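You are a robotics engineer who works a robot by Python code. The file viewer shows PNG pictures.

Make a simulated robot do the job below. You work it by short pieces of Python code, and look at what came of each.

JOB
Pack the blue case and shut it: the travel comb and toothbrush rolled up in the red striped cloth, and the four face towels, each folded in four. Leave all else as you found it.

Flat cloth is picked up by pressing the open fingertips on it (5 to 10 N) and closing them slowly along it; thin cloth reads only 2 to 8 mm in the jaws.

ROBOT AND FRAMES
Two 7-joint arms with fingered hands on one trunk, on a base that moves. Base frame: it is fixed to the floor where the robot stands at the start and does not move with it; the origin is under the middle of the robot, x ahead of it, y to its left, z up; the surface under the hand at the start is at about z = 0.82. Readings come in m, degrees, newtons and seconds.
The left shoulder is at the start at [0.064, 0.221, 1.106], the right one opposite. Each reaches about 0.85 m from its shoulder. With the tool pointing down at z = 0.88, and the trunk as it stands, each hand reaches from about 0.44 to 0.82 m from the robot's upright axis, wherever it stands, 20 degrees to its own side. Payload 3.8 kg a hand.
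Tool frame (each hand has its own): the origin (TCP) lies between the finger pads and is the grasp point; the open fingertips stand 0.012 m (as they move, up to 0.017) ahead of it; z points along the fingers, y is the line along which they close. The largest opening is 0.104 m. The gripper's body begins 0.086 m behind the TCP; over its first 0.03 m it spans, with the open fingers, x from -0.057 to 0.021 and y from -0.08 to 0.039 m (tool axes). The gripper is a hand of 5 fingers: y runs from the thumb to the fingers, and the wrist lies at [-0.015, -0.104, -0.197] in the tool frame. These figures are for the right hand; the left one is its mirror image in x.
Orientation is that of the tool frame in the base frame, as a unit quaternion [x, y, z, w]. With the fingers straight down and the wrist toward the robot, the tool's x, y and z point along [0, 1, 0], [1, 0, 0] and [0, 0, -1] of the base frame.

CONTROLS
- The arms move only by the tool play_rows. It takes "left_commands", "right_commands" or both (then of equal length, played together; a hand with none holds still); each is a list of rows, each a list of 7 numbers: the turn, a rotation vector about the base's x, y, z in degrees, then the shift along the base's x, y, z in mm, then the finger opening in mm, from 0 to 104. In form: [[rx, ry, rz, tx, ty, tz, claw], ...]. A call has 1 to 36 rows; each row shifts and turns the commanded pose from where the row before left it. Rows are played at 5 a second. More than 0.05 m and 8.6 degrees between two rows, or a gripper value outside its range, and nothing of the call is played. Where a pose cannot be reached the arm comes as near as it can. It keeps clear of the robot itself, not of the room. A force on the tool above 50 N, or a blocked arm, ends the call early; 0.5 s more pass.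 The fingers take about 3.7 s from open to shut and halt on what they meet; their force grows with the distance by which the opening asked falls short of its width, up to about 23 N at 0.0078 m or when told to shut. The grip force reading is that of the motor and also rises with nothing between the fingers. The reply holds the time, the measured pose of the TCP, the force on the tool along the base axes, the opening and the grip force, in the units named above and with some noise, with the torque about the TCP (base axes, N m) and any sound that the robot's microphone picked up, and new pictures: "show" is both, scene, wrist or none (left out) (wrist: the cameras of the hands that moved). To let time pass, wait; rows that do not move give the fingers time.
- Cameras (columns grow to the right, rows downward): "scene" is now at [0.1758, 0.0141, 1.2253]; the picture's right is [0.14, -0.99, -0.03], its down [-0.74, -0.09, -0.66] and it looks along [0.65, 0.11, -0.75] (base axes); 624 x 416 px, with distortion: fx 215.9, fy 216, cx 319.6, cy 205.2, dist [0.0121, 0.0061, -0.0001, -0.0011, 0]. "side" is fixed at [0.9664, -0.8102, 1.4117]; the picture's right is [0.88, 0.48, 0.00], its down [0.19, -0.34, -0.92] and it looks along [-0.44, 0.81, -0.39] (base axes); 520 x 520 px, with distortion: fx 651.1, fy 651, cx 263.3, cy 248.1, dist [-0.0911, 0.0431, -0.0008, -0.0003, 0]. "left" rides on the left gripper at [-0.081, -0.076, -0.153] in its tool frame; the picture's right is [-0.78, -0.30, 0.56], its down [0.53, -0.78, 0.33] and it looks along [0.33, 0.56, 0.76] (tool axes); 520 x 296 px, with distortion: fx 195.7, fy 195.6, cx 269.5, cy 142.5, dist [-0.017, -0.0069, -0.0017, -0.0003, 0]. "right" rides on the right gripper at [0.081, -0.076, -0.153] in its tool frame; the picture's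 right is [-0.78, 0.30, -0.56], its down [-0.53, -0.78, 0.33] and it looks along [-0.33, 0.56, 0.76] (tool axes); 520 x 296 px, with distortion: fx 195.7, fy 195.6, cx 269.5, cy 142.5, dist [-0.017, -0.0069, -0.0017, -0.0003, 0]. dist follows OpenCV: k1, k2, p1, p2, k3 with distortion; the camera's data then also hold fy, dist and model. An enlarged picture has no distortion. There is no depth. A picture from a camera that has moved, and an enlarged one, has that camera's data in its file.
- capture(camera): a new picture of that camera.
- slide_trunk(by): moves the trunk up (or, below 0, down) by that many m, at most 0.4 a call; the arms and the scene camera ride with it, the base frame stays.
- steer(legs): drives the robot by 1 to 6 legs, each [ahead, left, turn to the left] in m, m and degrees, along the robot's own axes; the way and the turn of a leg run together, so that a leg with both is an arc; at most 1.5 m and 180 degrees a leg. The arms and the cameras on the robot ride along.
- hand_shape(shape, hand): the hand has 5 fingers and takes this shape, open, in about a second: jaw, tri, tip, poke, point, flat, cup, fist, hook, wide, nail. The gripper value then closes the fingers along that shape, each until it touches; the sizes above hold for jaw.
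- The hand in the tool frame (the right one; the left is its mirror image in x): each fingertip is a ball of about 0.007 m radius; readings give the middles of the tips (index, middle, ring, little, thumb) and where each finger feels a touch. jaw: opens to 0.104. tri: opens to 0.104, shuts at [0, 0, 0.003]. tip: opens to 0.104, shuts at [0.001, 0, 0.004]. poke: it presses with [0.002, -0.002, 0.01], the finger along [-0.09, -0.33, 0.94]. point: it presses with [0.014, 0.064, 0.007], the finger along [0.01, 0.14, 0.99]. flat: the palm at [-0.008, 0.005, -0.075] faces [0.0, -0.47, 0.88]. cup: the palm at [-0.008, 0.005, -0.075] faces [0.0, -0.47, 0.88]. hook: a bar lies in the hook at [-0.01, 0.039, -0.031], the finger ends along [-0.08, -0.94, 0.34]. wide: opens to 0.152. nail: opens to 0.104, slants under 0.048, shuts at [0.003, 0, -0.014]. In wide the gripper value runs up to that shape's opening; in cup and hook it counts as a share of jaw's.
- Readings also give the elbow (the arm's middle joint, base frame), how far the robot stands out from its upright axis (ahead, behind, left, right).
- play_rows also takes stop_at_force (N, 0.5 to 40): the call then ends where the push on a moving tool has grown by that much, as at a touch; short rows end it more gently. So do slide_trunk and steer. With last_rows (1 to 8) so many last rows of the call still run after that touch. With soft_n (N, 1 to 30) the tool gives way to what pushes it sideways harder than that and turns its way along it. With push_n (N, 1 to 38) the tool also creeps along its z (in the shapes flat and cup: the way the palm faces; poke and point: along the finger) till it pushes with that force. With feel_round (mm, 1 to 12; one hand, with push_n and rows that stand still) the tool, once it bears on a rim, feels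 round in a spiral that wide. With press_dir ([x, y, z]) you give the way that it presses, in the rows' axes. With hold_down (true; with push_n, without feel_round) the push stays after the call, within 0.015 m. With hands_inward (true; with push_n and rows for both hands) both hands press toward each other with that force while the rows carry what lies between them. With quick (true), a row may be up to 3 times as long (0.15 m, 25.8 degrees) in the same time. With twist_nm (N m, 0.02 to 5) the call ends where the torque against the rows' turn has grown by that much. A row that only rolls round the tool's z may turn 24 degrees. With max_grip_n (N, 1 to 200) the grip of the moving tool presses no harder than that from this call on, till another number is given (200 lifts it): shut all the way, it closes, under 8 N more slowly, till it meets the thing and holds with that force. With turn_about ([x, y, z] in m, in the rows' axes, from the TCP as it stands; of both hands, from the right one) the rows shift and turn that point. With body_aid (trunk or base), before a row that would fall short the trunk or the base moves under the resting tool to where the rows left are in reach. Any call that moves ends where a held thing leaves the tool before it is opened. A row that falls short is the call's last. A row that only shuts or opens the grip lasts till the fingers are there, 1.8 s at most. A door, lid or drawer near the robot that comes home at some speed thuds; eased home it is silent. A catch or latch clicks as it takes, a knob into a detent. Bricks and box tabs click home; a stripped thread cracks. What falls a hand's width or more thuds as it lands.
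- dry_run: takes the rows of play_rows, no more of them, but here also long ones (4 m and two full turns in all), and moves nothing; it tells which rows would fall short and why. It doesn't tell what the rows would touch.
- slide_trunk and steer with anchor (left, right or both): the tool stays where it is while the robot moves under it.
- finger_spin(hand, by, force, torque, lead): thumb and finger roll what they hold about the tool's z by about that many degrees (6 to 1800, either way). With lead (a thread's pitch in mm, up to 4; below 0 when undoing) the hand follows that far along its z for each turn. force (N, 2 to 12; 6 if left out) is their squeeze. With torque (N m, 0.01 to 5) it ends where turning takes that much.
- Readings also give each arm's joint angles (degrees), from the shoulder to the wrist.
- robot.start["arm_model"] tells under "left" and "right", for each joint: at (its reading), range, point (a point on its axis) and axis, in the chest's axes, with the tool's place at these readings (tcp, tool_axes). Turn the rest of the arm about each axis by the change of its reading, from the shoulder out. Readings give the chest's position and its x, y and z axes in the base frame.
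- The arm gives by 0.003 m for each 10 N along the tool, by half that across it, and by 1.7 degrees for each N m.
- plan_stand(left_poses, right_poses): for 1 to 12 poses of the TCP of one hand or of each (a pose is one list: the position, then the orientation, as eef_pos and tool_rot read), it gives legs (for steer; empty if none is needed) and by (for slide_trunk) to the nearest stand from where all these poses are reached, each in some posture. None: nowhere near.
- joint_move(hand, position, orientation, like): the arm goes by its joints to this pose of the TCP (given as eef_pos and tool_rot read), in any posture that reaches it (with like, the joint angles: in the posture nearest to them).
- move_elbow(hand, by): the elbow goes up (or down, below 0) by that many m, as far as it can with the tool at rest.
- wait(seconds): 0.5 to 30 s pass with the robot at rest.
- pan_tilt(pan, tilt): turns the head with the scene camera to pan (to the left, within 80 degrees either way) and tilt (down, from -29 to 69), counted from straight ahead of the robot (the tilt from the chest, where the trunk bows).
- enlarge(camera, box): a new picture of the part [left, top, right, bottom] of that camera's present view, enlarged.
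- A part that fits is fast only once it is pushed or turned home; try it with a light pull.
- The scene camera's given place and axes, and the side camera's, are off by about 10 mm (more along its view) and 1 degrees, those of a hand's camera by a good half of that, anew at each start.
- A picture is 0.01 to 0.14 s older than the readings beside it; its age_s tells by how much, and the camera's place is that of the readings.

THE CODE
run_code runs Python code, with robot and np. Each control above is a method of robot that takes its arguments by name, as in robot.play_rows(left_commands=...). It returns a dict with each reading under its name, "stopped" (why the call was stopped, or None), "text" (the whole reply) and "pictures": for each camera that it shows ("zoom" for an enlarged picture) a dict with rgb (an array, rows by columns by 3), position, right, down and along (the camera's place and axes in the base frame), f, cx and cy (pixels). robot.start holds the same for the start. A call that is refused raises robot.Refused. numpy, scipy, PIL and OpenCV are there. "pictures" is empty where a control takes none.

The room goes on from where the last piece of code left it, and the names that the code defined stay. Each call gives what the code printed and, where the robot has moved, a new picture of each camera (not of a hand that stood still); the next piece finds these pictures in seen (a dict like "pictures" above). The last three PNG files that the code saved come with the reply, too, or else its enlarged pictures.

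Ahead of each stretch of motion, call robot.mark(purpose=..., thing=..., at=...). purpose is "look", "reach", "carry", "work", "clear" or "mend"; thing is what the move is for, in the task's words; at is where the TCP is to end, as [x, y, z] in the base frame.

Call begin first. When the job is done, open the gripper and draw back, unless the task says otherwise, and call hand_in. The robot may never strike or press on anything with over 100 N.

Request:
begin()

```text
The code runs in /workdir/runs/start0.
time_s: 0.0
left_eef_pos: [0.3895, 0.344, 0.9753]
left_tool_rot: [0.708, 0.706, -0.003, 0.002]
left_force: [0.0, 0.0, 0.0]
left_moment: [0.0, 0.0, 0.0]
left_opening: 0.1037
left_grip_force: 0.0
left_shape: jaw
left_fingertips: [[-0.0067, 0.0582, 0.0027], [0.0111, 0.0587, 0.0044], [0.0281, 0.0603, -0.0003], [0.0425, 0.0564, -0.0189], [-0.0004, -0.0589, 0.0015]]
left_joint angles: [7.8, 51.5, 34.3, 139.9, 62.4, -103.8, 22.9]
left_elbow: [0.0789, 0.46, 0.936]
right_eef_pos: [0.4976, -0.0881, 1.0055]
right_tool_rot: [0.705, 0.71, -0.001, -0.001]
right_force: [0.0, 0.0, 0.0]
right_moment: [0.0, 0.0, 0.0]
right_opening: 0.1037
right_grip_force: 0.1
right_shape: jaw
right_fingertips: [[0.0057, 0.0582, 0.0032], [-0.0106, 0.0598, 0.004], [-0.0278, 0.0586, -0.0004], [-0.0426, 0.0564, -0.0186], [0.0001, -0.0586, 0.0019]]
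right_joint angles: [88.4, 40.2, -59.7, 119.8, -123.9, 101.8, -114.4]
right_elbow: [0.301, -0.39, 1.069]
trunk travel left (down, up): [-0.188, 0.268]
robot x, y, heading: [0.0017, -0.0016, -0.2]
stands out: [0.58, 0.32, 0.54, 0.46]
chest position: [0.0248, 0.0001, 1.1134]
chest axes: [[0.9822, 0.0, -0.188], [0.0, 1.0, -0.0001], [0.188, 0.0001, 0.9822]]
head pan, tilt: [8.2, 37.7]
at 0 s; pictures: scene, right, left, side
```

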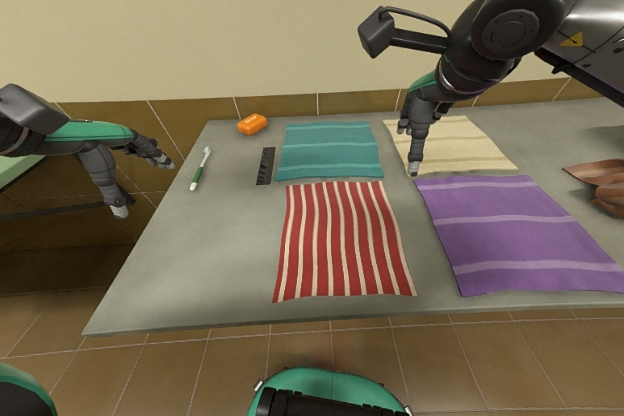

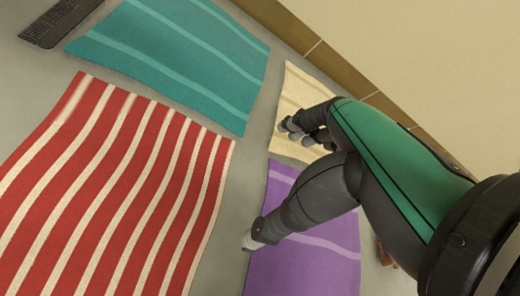

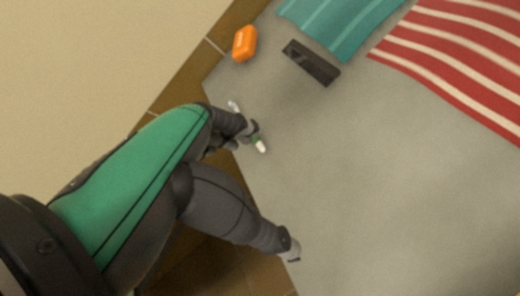

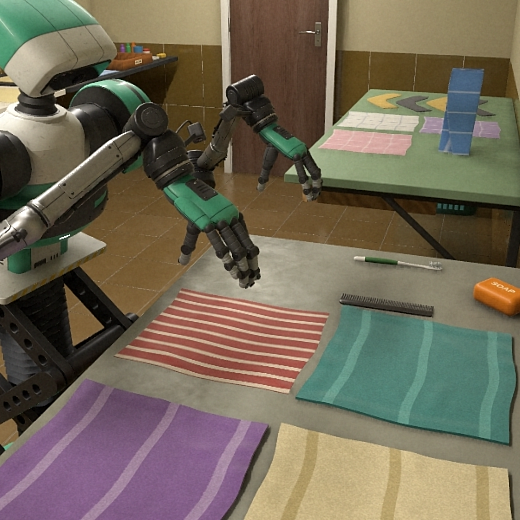

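```python
import numpy as np, cv2
from PIL import Image
print(robot.start.keys())
print(robot.start['pictures'].keys())
for k,v in robot.start['pictures'].items():
    print(k,{a:(b if a!='rgb' else b.shape) for a,b in v.items()})
print(robot.start['arm_model'])
r=robot.enlarge(camera='side',box=[300,50,520,200])
Image.fromarray(r['pictures']['zoom']['rgb']).save('a.png')
r=robot.enlarge(camera='scene',box=[424,80,624,300])
Image.fromarray(r['pictures']['zoom']['rgb']).save('b.png')
r=robot.enlarge(camera='scene',box=[150,90,450,320])
Image.fromarray(r['pictures']['zoom']['rgb']).save('c.png')
print({a:(b if a!='rgb' else b.shape) for a,b in r['pictures']['zoom'].items()})
```

```text
dict_keys(['stopped', 'text', 'time_s', 'left_eef_pos', 'left_tool_rot', 'left_force', 'left_moment', 'left_opening', 'left_grip_force', 'left_shape', 'left_fingertips', 'left_joint angles', 'left_elbow', 'right_eef_pos', 'right_tool_rot', 'right_force', 'right_moment', 'right_opening', 'right_grip_force', 'right_shape', 'right_fingertips', 'right_joint angles', 'right_elbow', 'trunk travel left (down, up)', 'robot x, y, heading', 'stands out', 'chest position', 'chest axes', 'head pan, tilt', 'pictures', 'arm_model'])
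dict_keys(['scene', 'right', 'left', 'side'])
scene {'position': array([0.1758, 0.0141, 1.2253]), 'right': array([ 0.1394, -0.9899, -0.0266]), 'down': array([-0.7436, -0.0869, -0.663 ]), 'along': array([ 0.654 ,  0.1122, -0.7482]), 'f': 215.9, 'cx': 319.6, 'cy': 205.2, 'fy': 216.0, 'dist': array([ 0.0121,  0.0061, -0.0001, -0.0011,  0.    ]), 'model': 'radial', 'age_s': 0.134, 'rgb': (416, 624, 3)}
right {'position': array([ 0.4204, -0.0071,  1.1588]), 'right': array([ 0.3033, -0.7733,  0.5568]), 'down': array([-0.7734, -0.5411, -0.3303]), 'along': array([ 0.5567, -0.3305, -0.7622]), 'f': 195.7, 'cx': 269.5, 'cy': 142.5, 'fy': 195.6, 'dist': array([-0.017 , -0.0069, -0.0017, -0.0003,  0.    ]), 'model': 'radial', 'age_s': 0.142, 'rgb': (296, 520, 3)}
left {'position': array([0.3134, 0.2643, 1.129 ]), 'right': array([-0.2966, -0.7803, -0.5506]), 'down': array([-0.7765,  0.5326, -0.3365]), 'along': array([ 0.5558,  0.3277, -0.764 ]), 'f': 195.7, 'cx': 269.5, 'cy': 142.5, 'fy': 195.6, 'dist': array([-0.017 , -0.0069, -0.0017, -0.0003,  0.    ]), 'model': 'radial', 'age_s': 0.131, 'rgb': (296, 520, 3)}
side {'position': array([ 0.9664, -0.8102,  1.4117]), 'right': array([0.879 , 0.4768, 0.    ]), 'down': array([ 0.187 , -0.3447, -0.9199]), 'along': array([-0.4386,  0.8086, -0.3922]), 'f': 651.1, 'cx': 263.3, 'cy': 248.1, 'fy': 651.0, 'dist': array([-0.0911,  0.0431, -0.0008, -0.0003,  0.    ]), 'model': 'radial', 'age_s': 0.138, 'rgb': (520, 520, 3)}
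{'left': {'at': [7.78, 51.52, 34.26, 139.9, 62.43, -103.78, 22.88], 'range': [[-66.0, 170.0], [-23.0, 147.0], [-147.0, 147.0], [2.0, 144.0], [-164.0, 164.0], [-115.0, 115.0], [-172.0, 172.0]], 'point': [[0.0397, 0.152, 0.0002], [0.0397, 0.221, 0.0002], [0.0471, 0.2896, -0.0538], [0.0868, 0.46, -0.1635], [0.1501, 0.4437, -0.0763], [0.2448, 0.3604, 0.1077], [0.2855, 0.3601, 0.0707]], 'axis': [[0.0, -1.0, -0.0001], [0.9908, 0.0, 0.1356], [-0.0844, -0.7829, 0.6164], [0.6455, -0.5142, -0.5648], [-0.4244, 0.3733, -0.8249], [-0.2642, -0.9225, -0.2815], [-0.74, 0.0067, 0.6726]], 'slides': [False, False, False, False, False, False, False], 'tcp': [0.3841, 0.3438, -0.0666], 'tool_axes': [[0.0029, 1.0, -0.0067], [0.9825, -0.0016, 0.1862], [0.1862, -0.0072, -0.9825]]}, 'right': {'at': [88.42, 40.17, -59.69, 119.77, -123.94, 101.78, -114.4], 'range': [[-66.0, 170.0], [-23.0, 147.0], [-147.0, 147.0], [2.0, 144.0], [-164.0, 164.0], [-115.0, 115.0], [-172.0, 172.0]], 'point': [[0.0397, -0.1521, 0.0002], [0.0397, -0.2212, 0.0002], [0.1066, -0.2777, -0.0016], [0.2796, -0.39, 0.0086], [0.3198, -0.3032, 0.0609], [0.3457, -0.1041, 0.1579], [0.3863, -0.1038, 0.1208]], 'axis': [[0.0, -1.0, -0.0001], [-0.0274, 0.0001, -0.9996], [0.7638, -0.6451, -0.021], [-0.3018, -0.3857, 0.8719], [0.116, 0.8929, 0.4351], [-0.6165, 0.4082, -0.6733], [0.7387, 0.0039, -0.6741]], 'slides': [False, False, False, False, False, False, False], 'tcp': [0.4846, -0.0884, -0.0167], 'tool_axes': [[-0.0066, 1.0, -0.0014], [0.9829, 0.0067, 0.1843], [0.1843, -0.0002, -0.9829]]}}
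{'position': array([0.1758, 0.0141, 1.2253]), 'right': array([ 0.1394, -0.9899, -0.0266]), 'down': array([-0.7436, -0.0869, -0.663 ]), 'along': array([ 0.654 ,  0.1122, -0.7482]), 'f': 390.3, 'cx': 345.9, 'cy': 207.2, 'age_s': 0.134, 'rgb': (414, 624, 3)}
at 0 s; pictures: a.png, b.png, c.png
```

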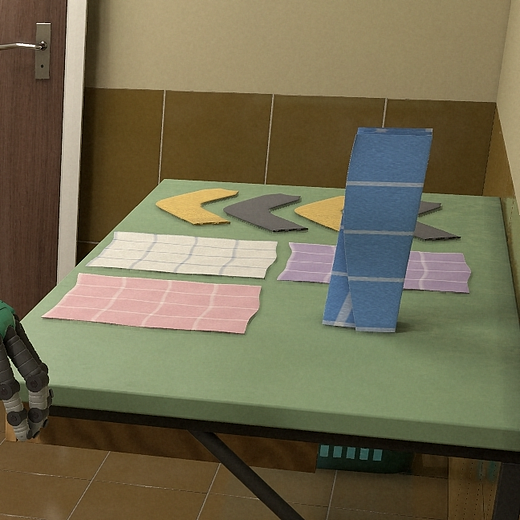

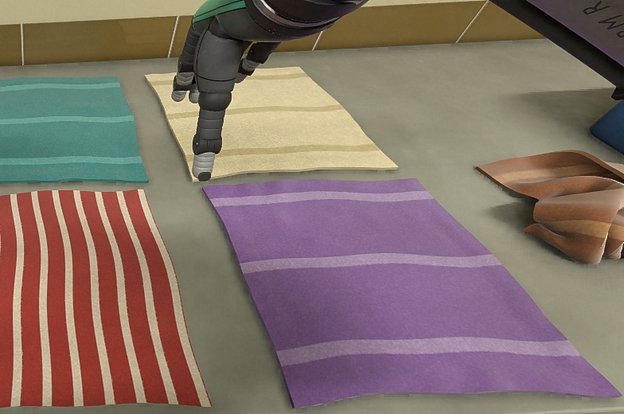

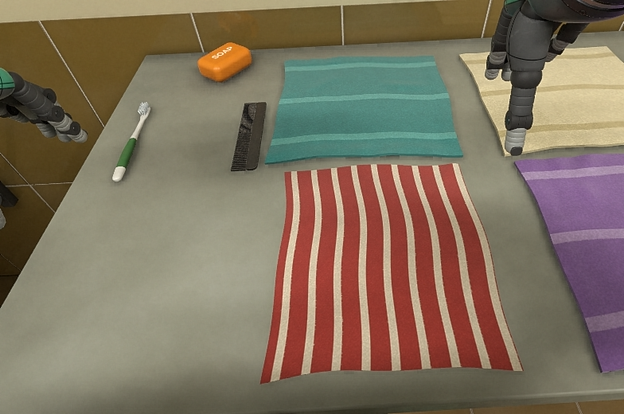

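```python
robot.mark(purpose='look',thing='blue case',at=[0.4976,-0.0881,1.0055])
r=robot.pan_tilt(pan=-45,tilt=37)
print(r['text'])
print({a:(b if a!='rgb' else b.shape) for a,b in r['pictures']['scene'].items()})
```

```text
time_s: 1.6
left_eef_pos: [0.3895, 0.344, 0.9754]
left_tool_rot: [0.708, 0.706, -0.003, 0.002]
left_force: [-0.3, 0.0, -0.1]
left_moment: [0.01, -0.04, 0.01]
left_opening: 0.1037
left_grip_force: 0.0
left_shape: jaw
left_fingertips: [[-0.0067, 0.0582, 0.0027], [0.0111, 0.0587, 0.0044], [0.0281, 0.0603, -0.0003], [0.0425, 0.0564, -0.0189], [-0.0004, -0.0589, 0.0015]]
left_joint angles: [7.8, 51.5, 34.3, 139.9, 62.4, -103.8, 22.9]
left_elbow: [0.0789, 0.46, 0.936]
right_eef_pos: [0.4976, -0.0881, 1.0055]
right_tool_rot: [0.705, 0.71, -0.001, -0.001]
right_force: [0.0, 0.1, 0.0]
right_moment: [-0.01, 0.0, -0.01]
right_opening: 0.1037
right_grip_force: 0.0
right_shape: jaw
right_fingertips: [[0.0057, 0.0582, 0.0032], [-0.0106, 0.0598, 0.004], [-0.0278, 0.0586, -0.0004], [-0.0426, 0.0564, -0.0186], [0.0001, -0.0586, 0.0019]]
right_joint angles: [88.4, 40.2, -59.7, 119.8, -123.9, 101.8, -114.4]
right_elbow: [0.301, -0.39, 1.069]
trunk travel left (down, up): [-0.188, 0.268]
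robot x, y, heading: [0.0017, -0.0016, -0.2]
stands out: [0.58, 0.32, 0.54, 0.46]
chest position: [0.0248, 0.0001, 1.1134]
chest axes: [[0.9822, 0.0, -0.188], [0.0, 1.0, -0.0001], [0.188, 0.0001, 0.9822]]
head pan, tilt: [-45.0, 37.0]
{'position': array([ 0.1491, -0.0699,  1.2318]), 'right': array([-0.6949, -0.7067,  0.133 ]), 'down': array([-0.5678,  0.4257, -0.7046]), 'along': array([ 0.4413, -0.5651, -0.6971]), 'f': 215.9, 'cx': 319.6, 'cy': 205.2, 'fy': 216.0, 'dist': array([ 0.0121,  0.0061, -0.0001, -0.0011,  0.    ]), 'model': 'radial', 'age_s': 0.113, 'rgb': (416, 624, 3)}
at 2 s; pictures: scene, side
```

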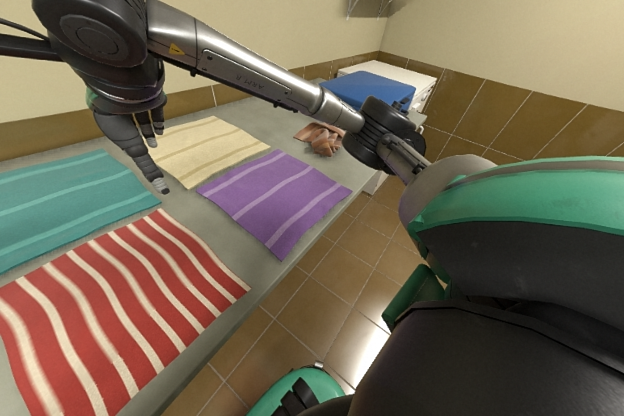

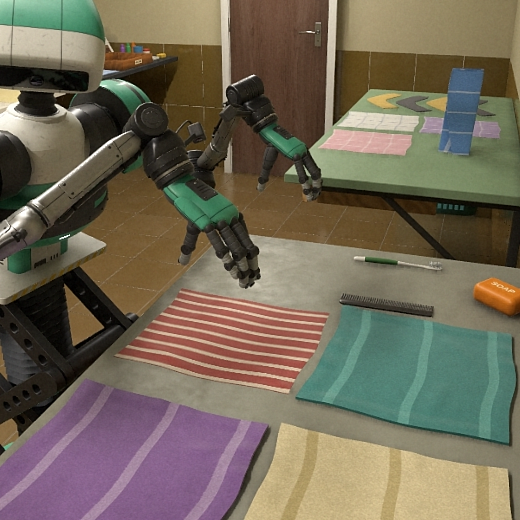

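```python
def save(r,name):
    p=r['pictures']['zoom'] if 'pictures' in r else r
    Image.fromarray(p['rgb']).save(name); return p
def ray(p,u,v):
    fy=p.get('fy',p['f'])
    if 'dist' in p and p['dist'] is not None:
        K=np.array([[p['f'],0,p['cx']],[0,fy,p['cy']],[0,0,1.]])
        x,y=cv2.undistortPoints(np.array([[[u,v]]],float),K,np.array(p['dist']))[0,0]
    else:
        x,y=(u-p['cx'])/p['f'],(v-p['cy'])/fy
    d=np.array(p['right'])*x+np.array(p['down'])*y+np.array(p['along'])
    return np.array(p['position']),d/np.linalg.norm(d)
def onz(p,u,v,z=0.82):
    o,d=ray(p,u,v); return o+d*(z-o[2])/d[2]
def proj(p,P):
    P=np.atleast_2d(P).astype(float)-p['position']
    Q=np.stack([P@p['right'],P@p['down'],P@p['along']],1)
    K=np.array([[p['f'],0,p['cx']],[0,p.get('fy',p['f']),p['cy']],[0,0,1.]])
    uv,_=cv2.projectPoints(Q,np.zeros(3),np.zeros(3),K,np.array(p.get('dist',np.zeros(5)),float))
    return uv[:,0]
def tri(*obs):
    A=np.zeros((3,3));b=np.zeros(3);L=[]
    for p,u,v in obs:
        o,d=ray(p,u,v);M=np.eye(3)-np.outer(d,d);A+=M;b+=M@o;L.append((o,M))
    X=np.linalg.solve(A,b)
    return X,[round(float(np.linalg.norm(M@(X-o))),4) for o,M in L]
def topview(p,x0,x1,y0,y1,z=0.82,res=0.001,grid=0.05,name=None):
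    xs=np.arange(x1,x0,-res);ys=np.arange(y1,y0,-res)
    X,Y=np.meshgrid(xs,ys,indexing='ij')
    P=np.stack([X.ravel(),Y.ravel(),np.full(X.size,z)],1)-p['position']
    a=P@p['along'];x=P@p['right']/a;y=P@p['down']/a
    k=np.array(p.get('dist',np.zeros(5)),float);r2=x*x+y*y
    rad=1+k[0]*r2+k[1]*r2*r2
    xd=x*rad+2*k[2]*x*y+k[3]*(r2+2*x*x);yd=y*rad+k[2]*(r2+2*y*y)+2*k[3]*x*y
    u=xd*p['f']+p['cx'];v=yd*p.get('fy',p['f'])+p['cy']
    u[(a<=0)|(r2>4)]=-10
    im=cv2.remap(p['rgb'],u.reshape(X.shape).astype(np.float32),v.reshape(X.shape).astype(np.float32),cv2.INTER_CUBIC)
    if grid:
        ov=im.copy()
        for gx in np.arange(np.ceil(x0/grid)*grid,x1,grid):
            r_=int(round((x1-gx)/res));cv2.line(ov,(0,r_),(im.shape[1],r_),(255,255,255),1)
        for gy in np.arange(np.ceil(y0/grid)*grid,y1,grid):
            c_=int(round((y1-gy)/res));cv2.line(ov,(c_,0),(c_,im.shape[0]),(255,255,255),1)
        im=cv2.addWeighted(ov,0.3,im,0.7,0)
        for gx in np.arange(np.ceil(x0/grid)*grid,x1,grid):
            r_=int(round((x1-gx)/res));cv2.putText(im,'%.2f'%gx,(2,r_-2),0,0.38,(255,255,0),1)
        for gy in np.arange(np.ceil(y0/grid)*grid,y1,grid):
            c_=int(round((y1-gy)/res));cv2.putText(im,'%.2f'%gy,(c_+2,10),0,0.35,(255,255,0),1)
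    if name: Image.fromarray(im).save(name)
    return im
np.set_printoptions(precision=4,suppress=True,linewidth=160)
S0=robot.start['pictures']; S1=seen['scene']
z=save(robot.enlarge(camera='scene',box=[280,50,440,180]),'a.png')
topview(S0['scene'],0.25,0.95,-0.7,0.5,name='b.png')
topview(S0['side'],0.25,0.95,-0.7,0.5,name='c.png')
for nm,a,b in [('red FL',(285,185),(329,315)),('red FR',(383,181),(293,393)),('red NL',(272,302),(183,289)),('red NR',(417,295),(116,356)),('purple FL',(414,178),(268,424)),('teal NR',(384,178),(296,397))]:
    print(nm,tri((S0['scene'],*a),(S0['side'],*b)),onz(S0['scene'],*a),onz(S0['side'],*b))
```

```text
red FL (array([0.5741, 0.171 , 0.8338]), [0.0037, 0.0037]) [0.5925 0.1798 0.82  ] [0.5649 0.1878 0.82  ]
red FR (array([ 0.6222, -0.0827,  0.8342]), [0.0, 0.0]) [ 0.6384 -0.0862  0.82  ] [ 0.6137 -0.0648  0.82  ]
red NL (array([0.2834, 0.1213, 0.8372]), [0.0018, 0.0018]) [0.2895 0.1275 0.82  ] [0.2626 0.1468 0.82  ]
red NR (array([ 0.327 , -0.1281,  0.8348]), [0.0043, 0.0043]) [ 0.3359 -0.1304  0.82  ] [ 0.3077 -0.1138  0.82  ]
purple FL (array([ 0.6294, -0.1648,  0.8403]), [0.0059, 0.0059]) [ 0.6601 -0.1711  0.82  ] [ 0.6153 -0.1488  0.82  ]
teal NR (array([ 0.6314, -0.0871,  0.8346]), [0.0024, 0.0024]) [ 0.6512 -0.0896  0.82  ] [ 0.6222 -0.0719  0.82  ]
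at 2 s; pictures: a.png, b.png, c.png
```

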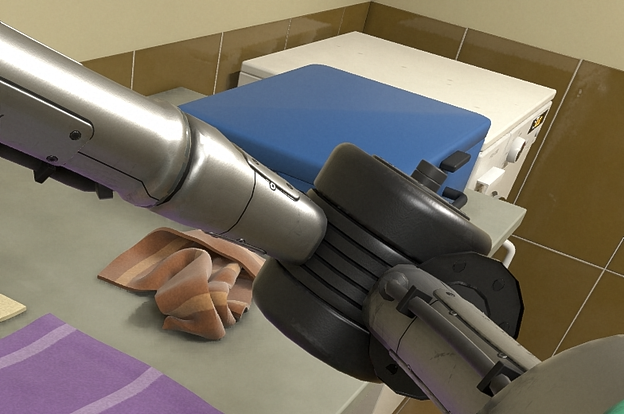

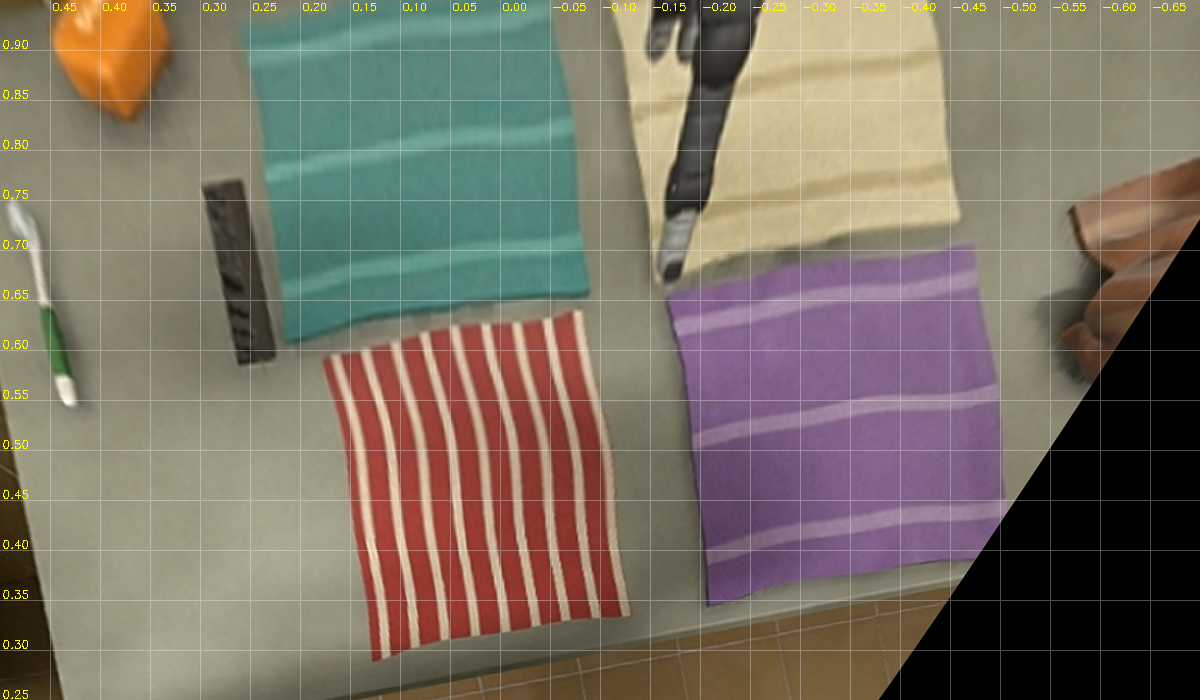

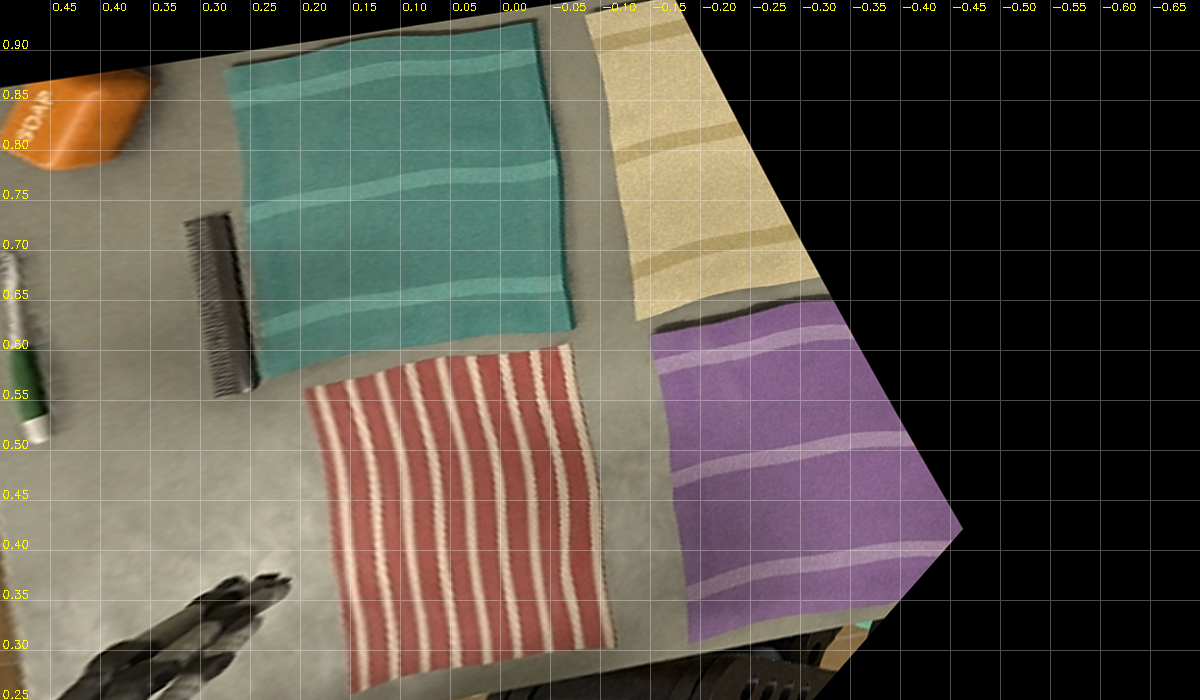

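```python
z1=save(robot.enlarge(camera='scene',box=[365,75,435,145]),'a.png')
z2=save(robot.enlarge(camera='side',box=[330,235,460,335]),'b.png')
topview(S1,0.2,1.2,-1.5,0.1,z=0.83,res=0.0016,grid=0.1,name='c.png')
for zz in (0.82,0.83):
    a=onz(S0['scene'],83,333,zz);b=onz(S0['scene'],620,304,zz);c=onz(S0['scene'],207,121,zz);d=onz(S0['scene'],600,98,zz)
    print(a,b,c,d,np.degrees(np.arctan2(*(b-a)[[0]],-(b-a)[1])),np.degrees(np.arctan2((c-a)[1],(c-a)[0])))
for zz in (0.88,0.9,0.92,0.94):
    print(zz,[onz(z,*q,zz) for q in [(320,65),(490,120),(180,107)]])
```

```text
[0.2053 0.4236 0.82  ] [ 0.3698 -0.4562  0.82  ] [0.9133 0.572  0.82  ] [ 1.2079 -0.9326  0.82  ] 10.590558229813336 11.84136462861809
[0.2046 0.4135 0.83  ] [ 0.365  -0.4446  0.83  ] [0.8951 0.5583 0.83  ] [ 1.1824 -0.9093  0.83  ] 10.59055822981333 11.841364628618091
0.88 [array([ 1.1315, -1.5225,  0.88  ]), array([ 0.7493, -1.5816,  0.88  ]), array([ 1.0295, -0.9959,  0.88  ])]
0.9 [array([ 1.0757, -1.4399,  0.9   ]), array([ 0.7151, -1.4957,  0.9   ]), array([ 0.9794, -0.9432,  0.9   ])]
0.92 [array([ 1.0198, -1.3574,  0.92  ]), array([ 0.681 , -1.4097,  0.92  ]), array([ 0.9294, -0.8906,  0.92  ])]
0.94 [array([ 0.964 , -1.2748,  0.94  ]), array([ 0.6469, -1.3238,  0.94  ]), array([ 0.8793, -0.8379,  0.94  ])]
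at 2 s; pictures: a.png, b.png, c.png
```

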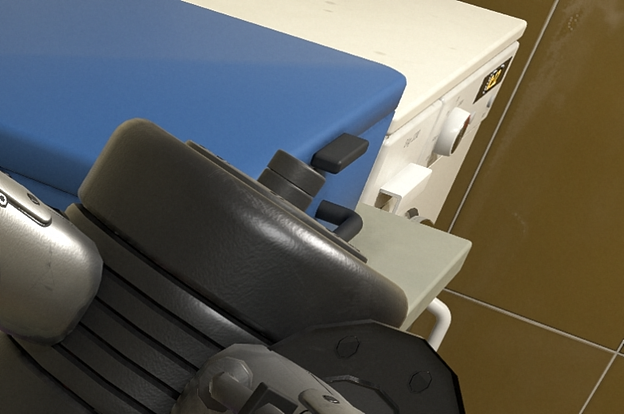

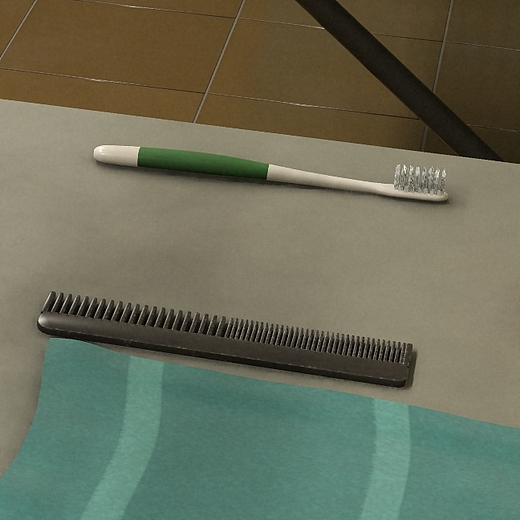

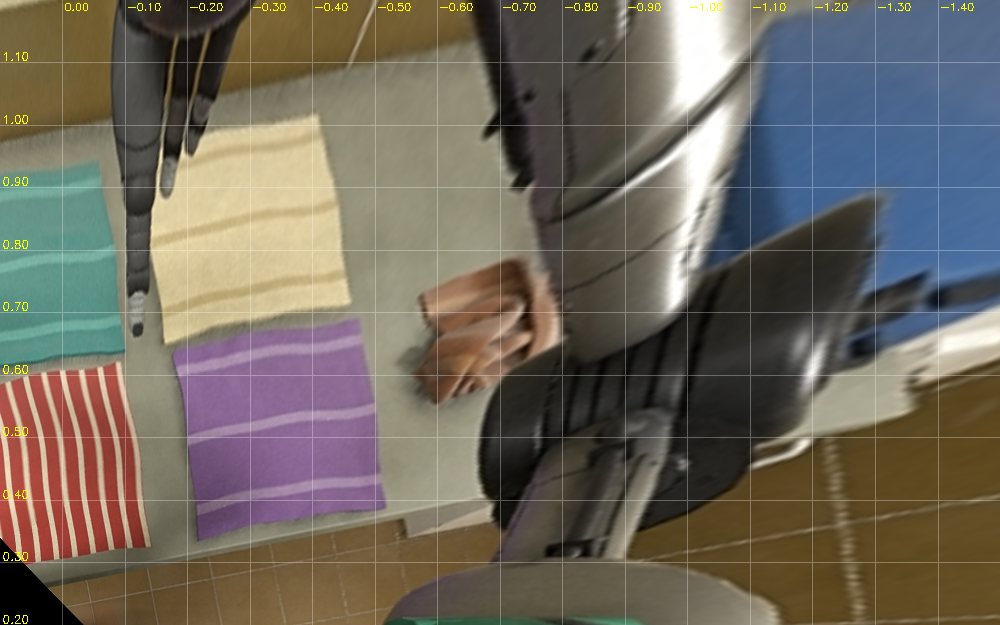

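```python
from scipy.spatial.transform import Rotation as Rot, Slerp
from scipy.optimize import least_squares
AM=robot.start['arm_model']
def fk(h,q,full=False):
    m=AM[h];Rm=np.eye(3);t=np.zeros(3);pts=[];axs=[]
    for i in range(7):
        a=np.array(m['axis'][i]);a/=np.linalg.norm(a);p=np.array(m['point'][i])
        pts.append(Rm@p+t);axs.append(Rm@a)
        th=np.radians(q[i]-m['at'][i]);K=np.array([[0,-a[2],a[1]],[a[2],0,-a[0]],[-a[1],a[0],0]])
        Ri=np.eye(3)+np.sin(th)*K+(1-np.cos(th))*K@K
        t=Rm@(p-Ri@p)+t;Rm=Rm@Ri
    P=Rm@np.array(m['tcp'])+t;Rt=Rm@np.array(m['tool_axes']).T
    return (P,Rt,np.array(pts),np.array(axs)) if full else (P,Rt)
def ik(h,P,Rt,q0,chest,it=60):
    cp,ca=chest;Pc=ca@(np.array(P)-cp);Rc=ca@Rt
    rg=np.array(AM[h]['range'],float);q=np.array(q0,float)
    for k in range(it):
        p,r,pts,axs=fk(h,q,True)
        e=np.r_[Pc-p,0.2*Rot.from_matrix(Rc@r.T).as_rotvec()]
        if np.linalg.norm(e)<3e-4: break
        J=np.r_[np.cross(axs,p-pts).T,0.2*axs.T]
        act=np.ones(7)
        for _ in range(3):
            Ja=J*act;dq=np.degrees(Ja.T@np.linalg.solve(Ja@Ja.T+1e-4*np.eye(6),e))
            bad=((q<=rg[:,0]+2.01)&(dq<0))|((q>=rg[:,1]-2.01)&(dq>0))
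            if not bad.any():break
            act[bad]=0
        s=np.abs(dq).max()
        if s>15:dq*=15/s
        q=np.clip(q+dq,rg[:,0]+2,rg[:,1]-2)
    return q,np.linalg.norm(e)
st=robot.start
chest0=(np.array(st['chest position']),np.array(st['chest axes']))
for h in ('left','right'):
    P,Rt,pts,axs=fk(h,st[h+'_joint angles'],True);print(chest0[0]+chest0[1].T@P, (chest0[0]+pts@chest0[1]).round(3))
RD=np.array([[0,1,0],[1,0,0],[0,0,-1.]]).T
def Rz(a):return Rot.from_euler('z',a,degrees=True).as_matrix()
def Ry(a):return Rot.from_euler('y',a,degrees=True).as_matrix()
def Rx(a):return Rot.from_euler('x',a,degrees=True).as_matrix()
ql=np.array(st['left_joint angles']);qr=np.array(st['right_joint angles'])
for dz in (-0.1,0,0.1,0.2):
  ch=(chest0[0]+[0,0,dz],chest0[1])
  for yaw in (0,-45,-90):
    ok=[x for x in np.arange(0.2,1.0,0.025) if ik('left',[x,0.13,0.84],Rz(yaw)@RD,ql,ch)[1]<1e-3]
    ok2=[x for x in np.arange(0.2,1.0,0.025) if ik('right',[x,-0.13,0.84],Rz(-yaw)@RD,qr,ch)[1]<1e-3]
    print(dz,yaw,(round(min(ok),3),round(max(ok),3)) if ok else None,(round(min(ok2),3),round(max(ok2),3)) if ok2 else None)
```

```text
[0.3896 0.3441 0.976 ] [[0.064 0.152 1.106]
 [0.064 0.221 1.106]
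 [0.061 0.29  1.052]
 [0.079 0.46  0.936]
 [0.158 0.444 1.01 ]
 [0.285 0.361 1.173]
 [0.318 0.36  1.129]]
[ 0.4974 -0.0885  1.0056] [[ 0.064 -0.152  1.106]
 [ 0.064 -0.221  1.106]
 [ 0.129 -0.278  1.092]
 [ 0.301 -0.39   1.069]
 [ 0.35  -0.303  1.113]
 [ 0.394 -0.104  1.203]
 [ 0.427 -0.104  1.159]]
-0.1 0 (np.float64(0.425), np.float64(0.775)) (np.float64(0.425), np.float64(0.775))
-0.1 -45 (np.float64(0.4), np.float64(0.75)) (np.float64(0.4), np.float64(0.5))
-0.1 -90 (np.float64(0.325), np.float64(0.65)) None
0 0 (np.float64(0.425), np.float64(0.775)) (np.float64(0.425), np.float64(0.775))
0 -45 (np.float64(0.4), np.float64(0.725)) (np.float64(0.4), np.float64(0.525))
0 -90 (np.float64(0.3), np.float64(0.65)) None
0.1 0 (np.float64(0.35), np.float64(0.75)) (np.float64(0.35), np.float64(0.75))
0.1 -45 (np.float64(0.325), np.float64(0.725)) (np.float64(0.325), np.float64(0.55))
0.1 -90 (np.float64(0.25), np.float64(0.625)) None
0.2 0 (np.float64(0.2), np.float64(0.725)) (np.float64(0.45), np.float64(0.725))
0.2 -45 (np.float64(0.2), np.float64(0.675)) (np.float64(0.275), np.float64(0.55))
0.2 -90 (np.float64(0.2), np.float64(0.6)) None
at 2 s; pictures: none, as the robot has not moved
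```

```python
z3=save(robot.enlarge(camera='side',box=[0,200,260,460]),'a.png')
z4=save(robot.enlarge(camera='left',box=[200,10,380,170]),'b.png')
z5=save(robot.enlarge(camera='right',box=[0,0,200,120]),'c.png')
for zz in (0.82,0.83):
  print('side comb',[onz(z2,*q,zz) for q in [(38,330),(408,388),(52,298),(413,349)]])
  print('side brush',[onz(z2,*q,zz+0.006) for q in [(94,154),(200,163),(448,197)]])
print('purple/teal')
for q in [(285,185),(383,181),(272,302),(417,295)]: print(onz(S0['scene'],*q,0.83))
print(tri((z2,94,154),(S0['scene'],192,190),(S0['left'],263,153)))
print(tri((z2,446,197),(S0['scene'],208,148),(S0['left'],230,102)))
print(tri((S0['side'],329,315),(S0['scene'],285,185),(S0['left'],367,55),(S0['right'],80,70)))
print(tri((S0['side'],293,393),(S0['scene'],383,181),(S0['right'],236,141)))
print(tri((S0['left'],367,55),(S0['right'],80,70)))
```

```text
side comb [array([0.5641, 0.2412, 0.82  ]), array([0.739 , 0.2702, 0.82  ]), array([0.5572, 0.2764, 0.82  ]), array([0.731 , 0.3095, 0.82  ])]
side brush [array([0.5156, 0.4409, 0.826 ]), array([0.5719, 0.4575, 0.826 ]), array([0.7045, 0.4785, 0.826 ])]
side comb [array([0.5709, 0.2235, 0.83  ]), array([0.7429, 0.2519, 0.83  ]), array([0.5641, 0.2581, 0.83  ]), array([0.7349, 0.2906, 0.83  ])]
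side brush [array([0.5233, 0.4196, 0.836 ]), array([0.5787, 0.4358, 0.836 ]), array([0.709 , 0.4565, 0.836 ])]
purple/teal
[0.5822 0.1757 0.83  ]
[ 0.627  -0.0837  0.83  ]
[0.2867 0.1247 0.83  ]
[ 0.332  -0.1268  0.83  ]
(array([0.5236, 0.4119, 0.8362]), [0.0036, 0.0057, 0.0078])
(array([0.7082, 0.4548, 0.8371]), [0.0006, 0.0042, 0.0038])
(array([0.5705, 0.1676, 0.8344]), [0.0035, 0.0069, 0.007, 0.0009])
(array([ 0.6196, -0.0816,  0.8328]), [0.0018, 0.0028, 0.0039])
(array([0.5656, 0.1649, 0.8369]), [0.003, 0.003])
at 2 s; pictures: a.png, b.png, c.png
```

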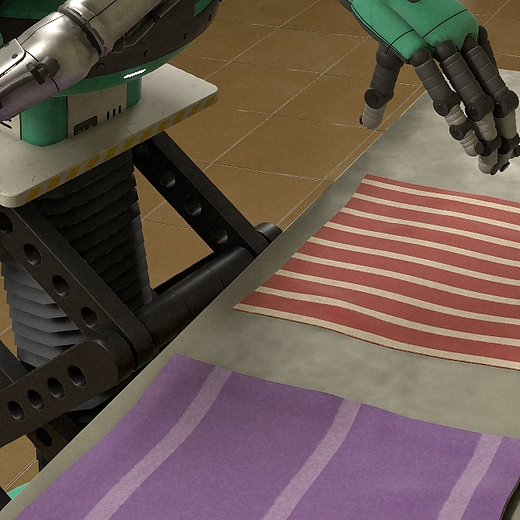

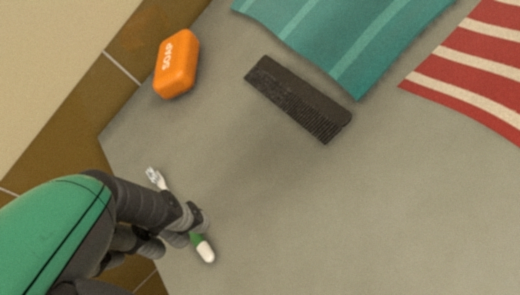

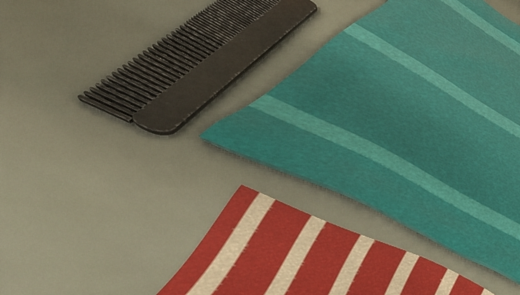

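```python
from scipy.interpolate import PchipInterpolator
ST={k:v for k,v in robot.start.items() if k!='pictures'}
def upd(r):
    for k,v in r.items():
        if k not in('pictures',): ST[k]=v
    return r
def pos(h): return np.array(ST[h+'_eef_pos'],float)
def rot(h): return Rot.from_quat(ST[h+'_tool_rot']).as_matrix()
def chest(): return (np.array(ST['chest position']),np.array(ST['chest axes']))
CL={'left':104.,'right':104.}
TH=10.8
RT=Rz(TH)
def T(u,v,z): return RT@np.array([u,v,z],float)
def UV(p): return RT.T@np.array(p,float)
def O(yaw=0,pitch=0,roll=0):
    # yaw from the table's u axis; pitch>0: wrist goes forward over the top; roll about the closing line
    return Rz(TH+yaw)@Ry(pitch)@Rx(roll)@RD
def quat(R): return Rot.from_matrix(R).as_quat().tolist()
def mkrows(h,keys,start=None):
    # keys: (n_rows,pos|None,R|None,claw|None); smooth through the keys
    p0,R0,c0=(pos(h),rot(h),CL[h]) if start is None else start
    ts=[0];Ps=[p0];Rs=[R0];Cs=[c0]
    for n,p,R,c in keys:
        ts.append(ts[-1]+n);Ps.append(Ps[-1] if p is None else np.array(p,float));Rs.append(Rs[-1] if R is None else R);Cs.append(Cs[-1] if c is None else c)
    t=np.arange(ts[-1]+1)
    P=PchipInterpolator(ts,np.array(Ps))(t);Rr=Slerp(ts,Rot.from_matrix(np.array(Rs)))(t);C=np.interp(t,ts,Cs)
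    rows=[]
    for i in range(1,len(t)):
        rv=(Rr[i]*Rr[i-1].inv()).as_rotvec(degrees=True)
        rows.append([*map(float,rv),*map(float,(P[i]-P[i-1])*1000),float(C[i])])
    a=np.array(rows)
    assert np.linalg.norm(a[:,:3],axis=1).max()<8.6,('turn',h,np.linalg.norm(a[:,:3],axis=1).round(1))
    assert np.linalg.norm(a[:,3:6],axis=1).max()<50,('shift',h,np.linalg.norm(a[:,3:6],axis=1).round(0))
    return rows
def both(L,R):
    kw={}
    l=mkrows('left',L) if L else None; r=mkrows('right',R) if R else None
    n=max(len(l or []),len(r or []))
    for nm,x in(('left',l),('right',r)):
        if x:
            kw[nm+'_commands']=x+[[0,0,0,0,0,0,x[-1][6]]]*(n-len(x))
    return kw
def rep(r,hs=('left','right')):
    print('t',r.get('time_s'),'stopped:',r.get('stopped'))
    for h in hs:
        R=RT.T@rot(h)@RD.T;e=Rot.from_matrix(R).as_euler('ZYX',degrees=True)
        print(' ',h,'uvz',UV(pos(h)),'ypr',e.round(1),'F',ST[h+'_force'],'open',ST[h+'_opening'],'grip',ST[h+'_grip_force'],'q',ST[h+'_joint angles'])
    std=('time_s','left_','right_','trunk travel','robot x','stands out','chest ','head pan')
    for ln in r['text'].split('\n'):
        if not ln.startswith(std) or 'touch' in ln or 'mean' in ln: print('   >',ln)
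def dry(L=None,R=None):
    r=robot.dry_run(**both(L,R));print(r['text']);return r
def go(L=None,R=None,quiet=False,**kw):
    k=both(L,R)
    r=upd(robot.play_rows(**k,**kw))
    for h in('left','right'):
        if h+'_commands' in k: CL[h]=k[h+'_commands'][-1][6]
    if not quiet: rep(r,[h for h,x in(('left',L),('right',R)) if x])
    return r
def mark(purpose,thing,at): robot.mark(purpose=purpose,thing=thing,at=[float(x) for x in at])
for nm,p in(('left',z4),('right',z5)):
    pass
zc=0.833
print('left comb',[UV(onz(z4,*q,zc)) for q in [(245,76),(265,54),(353,116),(326,144)]])
print('left teal',[UV(onz(z4,*q,zc)) for q in [(232,9),(268,30),(300,55),(357,101),(399,86)]])
print('right comb',[UV(onz(z5,*q,zc)) for q in [(79,97),(165,137),(318,9)]],'teal',[UV(onz(z5,*q,zc)) for q in [(201,137),(300,70),(387,2),(241,186)]])
print('side comb',[UV(onz(z2,*q,zc)) for q in [(38,325),(410,382),(52,293),(413,344)]],'teal',[UV(onz(z2,*q,zc)) for q in [(50,339),(150,360),(250,378),(400,403)]])
dry(L=[(14,T(0.685,0.125,0.90),O(-90),45),(4,T(0.685,0.125,0.82),O(-90),45)],R=[(10,T(0.47,-0.33,1.0),O(0),60)])
dry(L=[(14,T(0.66,0.30,0.90),O(-88),45),(4,T(0.66,0.30,0.82),O(-88),45)])
```

```text
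left comb [array([0.7695, 0.1336, 0.833 ]), array([0.7705, 0.0977, 0.833 ]), array([0.5972, 0.1007, 0.833 ]), array([0.5949, 0.1368, 0.833 ])]
left teal [array([0.9059, 0.0705, 0.833 ]), array([0.8015, 0.0709, 0.833 ]), array([0.7195, 0.0772, 0.833 ]), array([0.6076, 0.087 , 0.833 ]), array([0.5854, 0.0562, 0.833 ])]
right comb [array([0.6009, 0.14  , 0.833 ]), array([0.6001, 0.102 , 0.833 ]), array([0.7683, 0.1005, 0.833 ])] teal [array([0.6111, 0.0906, 0.833 ]), array([0.7017, 0.0807, 0.833 ]), array([0.8235, 0.0731, 0.833 ]), array([0.5901, 0.0593, 0.833 ])]
side comb [array([0.6026, 0.112 , 0.833 ]), array([0.7775, 0.1087, 0.833 ]), array([0.6025, 0.1473, 0.833 ]), array([0.7761, 0.147 , 0.833 ])] teal [array([0.611 , 0.0997, 0.833 ]), array([0.6597, 0.0934, 0.833 ]), array([0.7066, 0.0901, 0.833 ]), array([0.7746, 0.0873, 0.833 ])]
every row is in reach
left fingertips at the last pose, as now bent (base frame): [[0.654, 0.193, 0.817], [0.671, 0.195, 0.816], [0.688, 0.197, 0.82], [0.702, 0.203, 0.839], [0.638, 0.309, 0.818]]
right fingertips at the last pose, as now bent (base frame): [[0.579, -0.22, 0.997], [0.584, -0.236, 0.996], [0.587, -0.253, 1.0], [0.588, -0.268, 1.019], [0.466, -0.247, 0.998]]
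every row is in reach
left fingertips at the last pose, as now bent (base frame): [[0.599, 0.36, 0.817], [0.616, 0.363, 0.816], [0.633, 0.366, 0.82], [0.647, 0.372, 0.839], [0.579, 0.476, 0.818]]
at 2 s; pictures: scene, side
```

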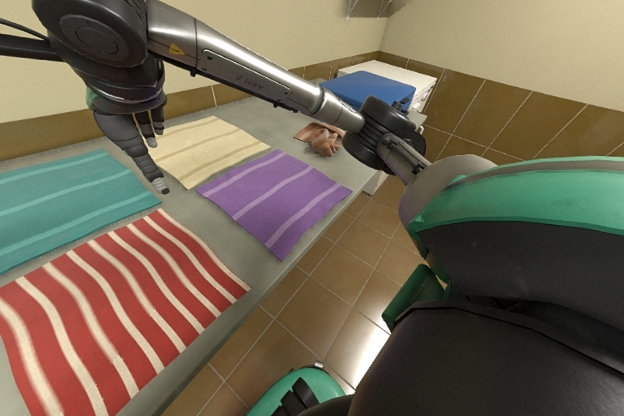

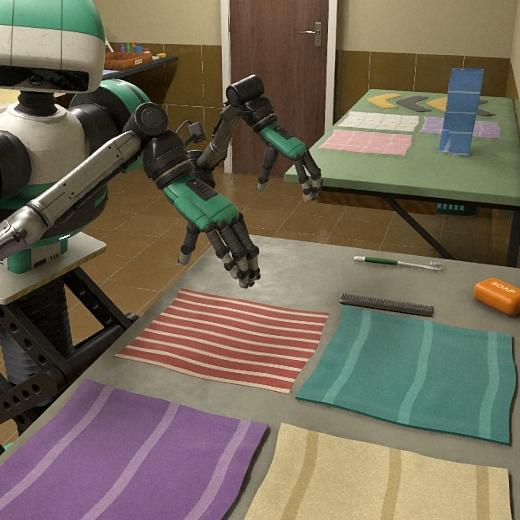

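```python
mark('reach','travel comb',T(0.684,0.119,0.885))
upd(robot.pan_tilt(pan=12,tilt=42))
upd(robot.hand_shape(shape='nail',hand='left'))
r=go(L=[(13,T(0.684,0.119,0.885),O(-90),46)],R=[(13,T(0.50,-0.34,0.98),O(0),104)])
print(r['text'])
```

```text
t 7.4 stopped: None
  left uvz [0.684  0.1193 0.8843] ypr [-90.   -0.1  -0. ] F [0.0, 0.1, 0.0] open 0.0451 grip 0.1 q [77.7, 26.5, -31.7, 45.0, 76.9, -94.1, -72.2]
  right uvz [ 0.4997 -0.3405  0.9793] ypr [0.1 0.2 0.1] F [0.2, -0.5, 0.0] open 0.1037 grip 0.0 q [79.5, 62.8, -53.1, 110.7, -112.6, 78.7, -148.1]
   > left joints allow a turn about the tool's z of: [10.0, -190.0]
   > right joints allow a turn about the tool's z of: [170.0, -20.0]
time_s: 7.4
left_eef_pos: [0.6495, 0.2454, 0.8843]
left_tool_rot: [0.996, 0.094, 0.0, 0.001]
left_force: [0.0, 0.1, 0.0]
left_moment: [-0.02, 0.0, -0.01]
left_opening: 0.0451
left_grip_force: 0.1
left_shape: nail
left_fingertips: [[-0.0004, 0.0275, -0.0138], [0.0081, -0.0038, -0.048], [0.0251, -0.0067, -0.0566], [0.0357, -0.0082, -0.0622], [-0.001, -0.0299, -0.0139]]
left_joint angles: [77.7, 26.5, -31.7, 45.0, 76.9, -94.1, -72.2]
left_elbow: [0.3202, 0.337, 1.0252]
right_eef_pos: [0.5546, -0.2408, 0.9793]
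right_tool_rot: [0.637, 0.771, -0.001, -0.002]
right_force: [0.2, -0.5, 0.0]
right_moment: [0.07, 0.04, 0.03]
right_opening: 0.1037
right_grip_force: 0.0
right_shape: jaw
right_fingertips: [[0.0057, 0.0582, 0.0032], [-0.0106, 0.0598, 0.004], [-0.0278, 0.0586, -0.0004], [-0.0426, 0.0564, -0.0186], [0.0001, -0.0586, 0.0019]]
right_joint angles: [79.5, 62.8, -53.1, 110.7, -112.6, 78.7, -148.1]
right_elbow: [0.214, -0.4699, 1.0672]
left joints allow a turn about the tool's z of: [10.0, -190.0]
right joints allow a turn about the tool's z of: [170.0, -20.0]
trunk travel left (down, up): [-0.188, 0.268]
robot x, y, heading: [0.0017, -0.0016, -0.2]
stands out: [0.72, 0.32, 0.41, 0.55]
chest position: [0.0245, 0.0002, 1.1139]
chest axes: [[0.9823, 0.0, -0.1872], [-0.0001, 1.0, -0.0002], [0.1872, 0.0002, 0.9823]]
head pan, tilt: [11.9, 42.1]
at 7 s; pictures: scene, right, left, side
```

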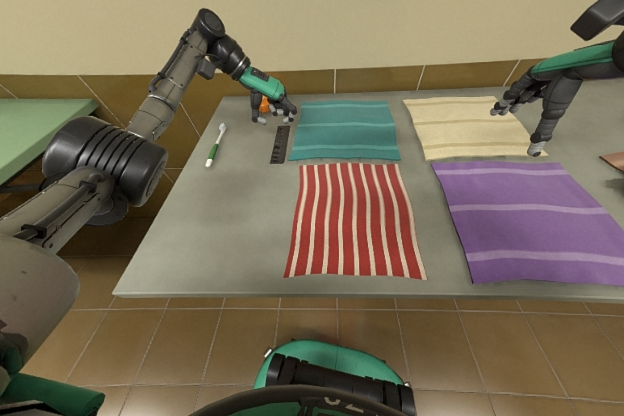

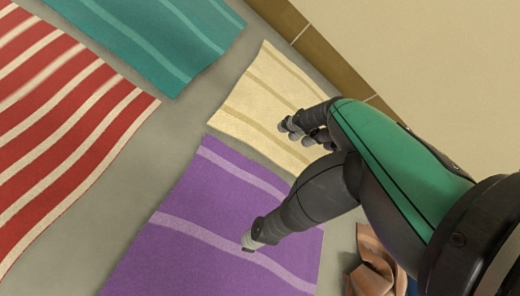

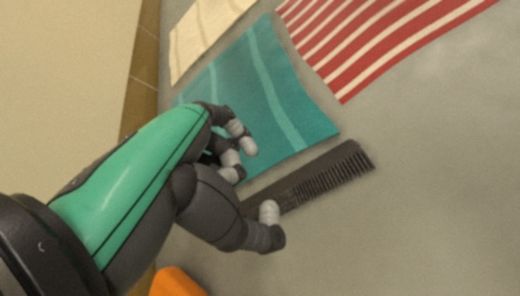

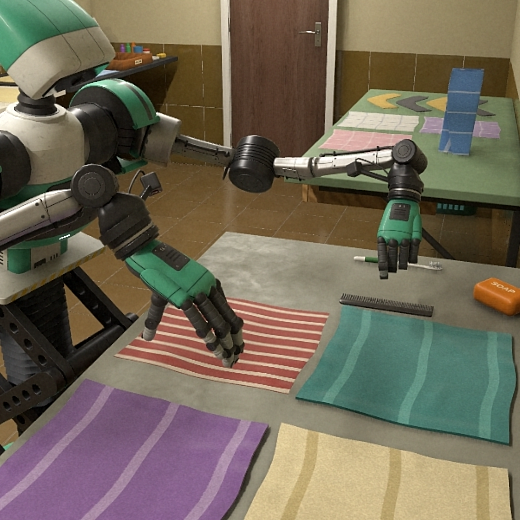

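```python
def zoom(cam,box,name):
    return save(robot.enlarge(camera=cam,box=box),name)
def tips(h): return pos(h)+np.array(ST[h+'_fingertips'])@rot(h).T
def draw(p,P,name,col=(255,0,255)):
    im=p['rgb'].copy()
    for u,v in proj(p,P): cv2.circle(im,(int(round(u)),int(round(v))),3,col,1)
    Image.fromarray(im).save(name)
L1=zoom('left',[200,90,400,260],'a.png');draw(L1,tips('left'),'a.png')
C1=zoom('side',[330,215,460,335],'b.png');draw(C1,tips('left'),'b.png')
C2=zoom('scene',[195,80,315,180],'c.png');draw(C2,tips('left'),'c.png')
```

```text
at 7 s; pictures: a.png, b.png, c.png
```

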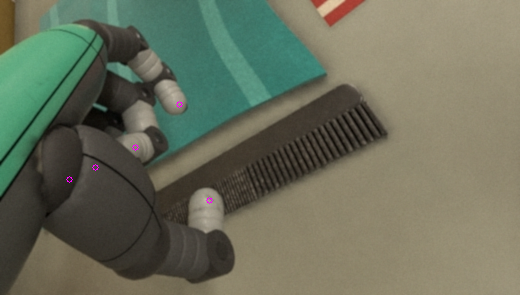

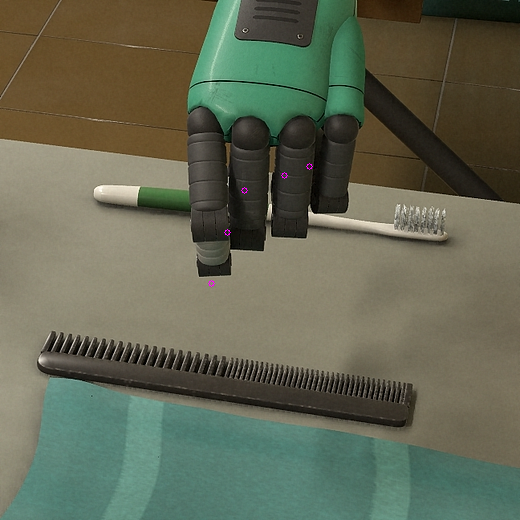

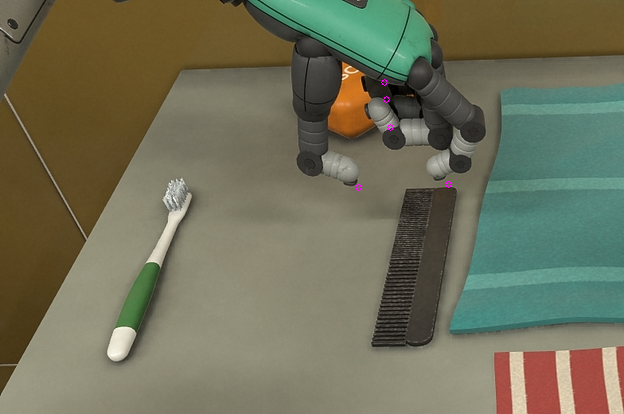

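```python
for nm,a,b,c in [('comb near teeth',(388,135),(326,144),(79,97)),('teal NL',(327,75),(357,101),(201,137)),('red FL',(329,27),(399,86),(241,186))]:
    X,e=tri((L1,*a),(z4,*b),(z5,*c));print(nm,UV(X),e)
for zz in (0.830,0.834):
    print([UV(onz(L1,*q,zz)) for q in [(348,84),(250,138),(163,187),(388,135),(300,177),(230,211)]])
```

```text
comb near teeth [0.5997 0.1396 0.8306] [0.0026, 0.0042, 0.0025]
teal NL [0.6094 0.0894 0.8327] [0.0021, 0.003, 0.0018]
red FL [0.5899 0.0581 0.8305] [0.0023, 0.004, 0.0024]
[array([0.6022, 0.1034, 0.83  ]), array([0.676 , 0.1011, 0.83  ]), array([0.7593, 0.0992, 0.83  ]), array([0.6002, 0.1421, 0.83  ]), array([0.656 , 0.1406, 0.83  ]), array([0.7097, 0.1395, 0.83  ])]
[array([0.6022, 0.1052, 0.834 ]), array([0.6746, 0.1029, 0.834 ]), array([0.7562, 0.1011, 0.834 ]), array([0.6002, 0.1431, 0.834 ]), array([0.655 , 0.1417, 0.834 ]), array([0.7076, 0.1406, 0.834 ])]
at 7 s; pictures: none, as the robot has not moved
```

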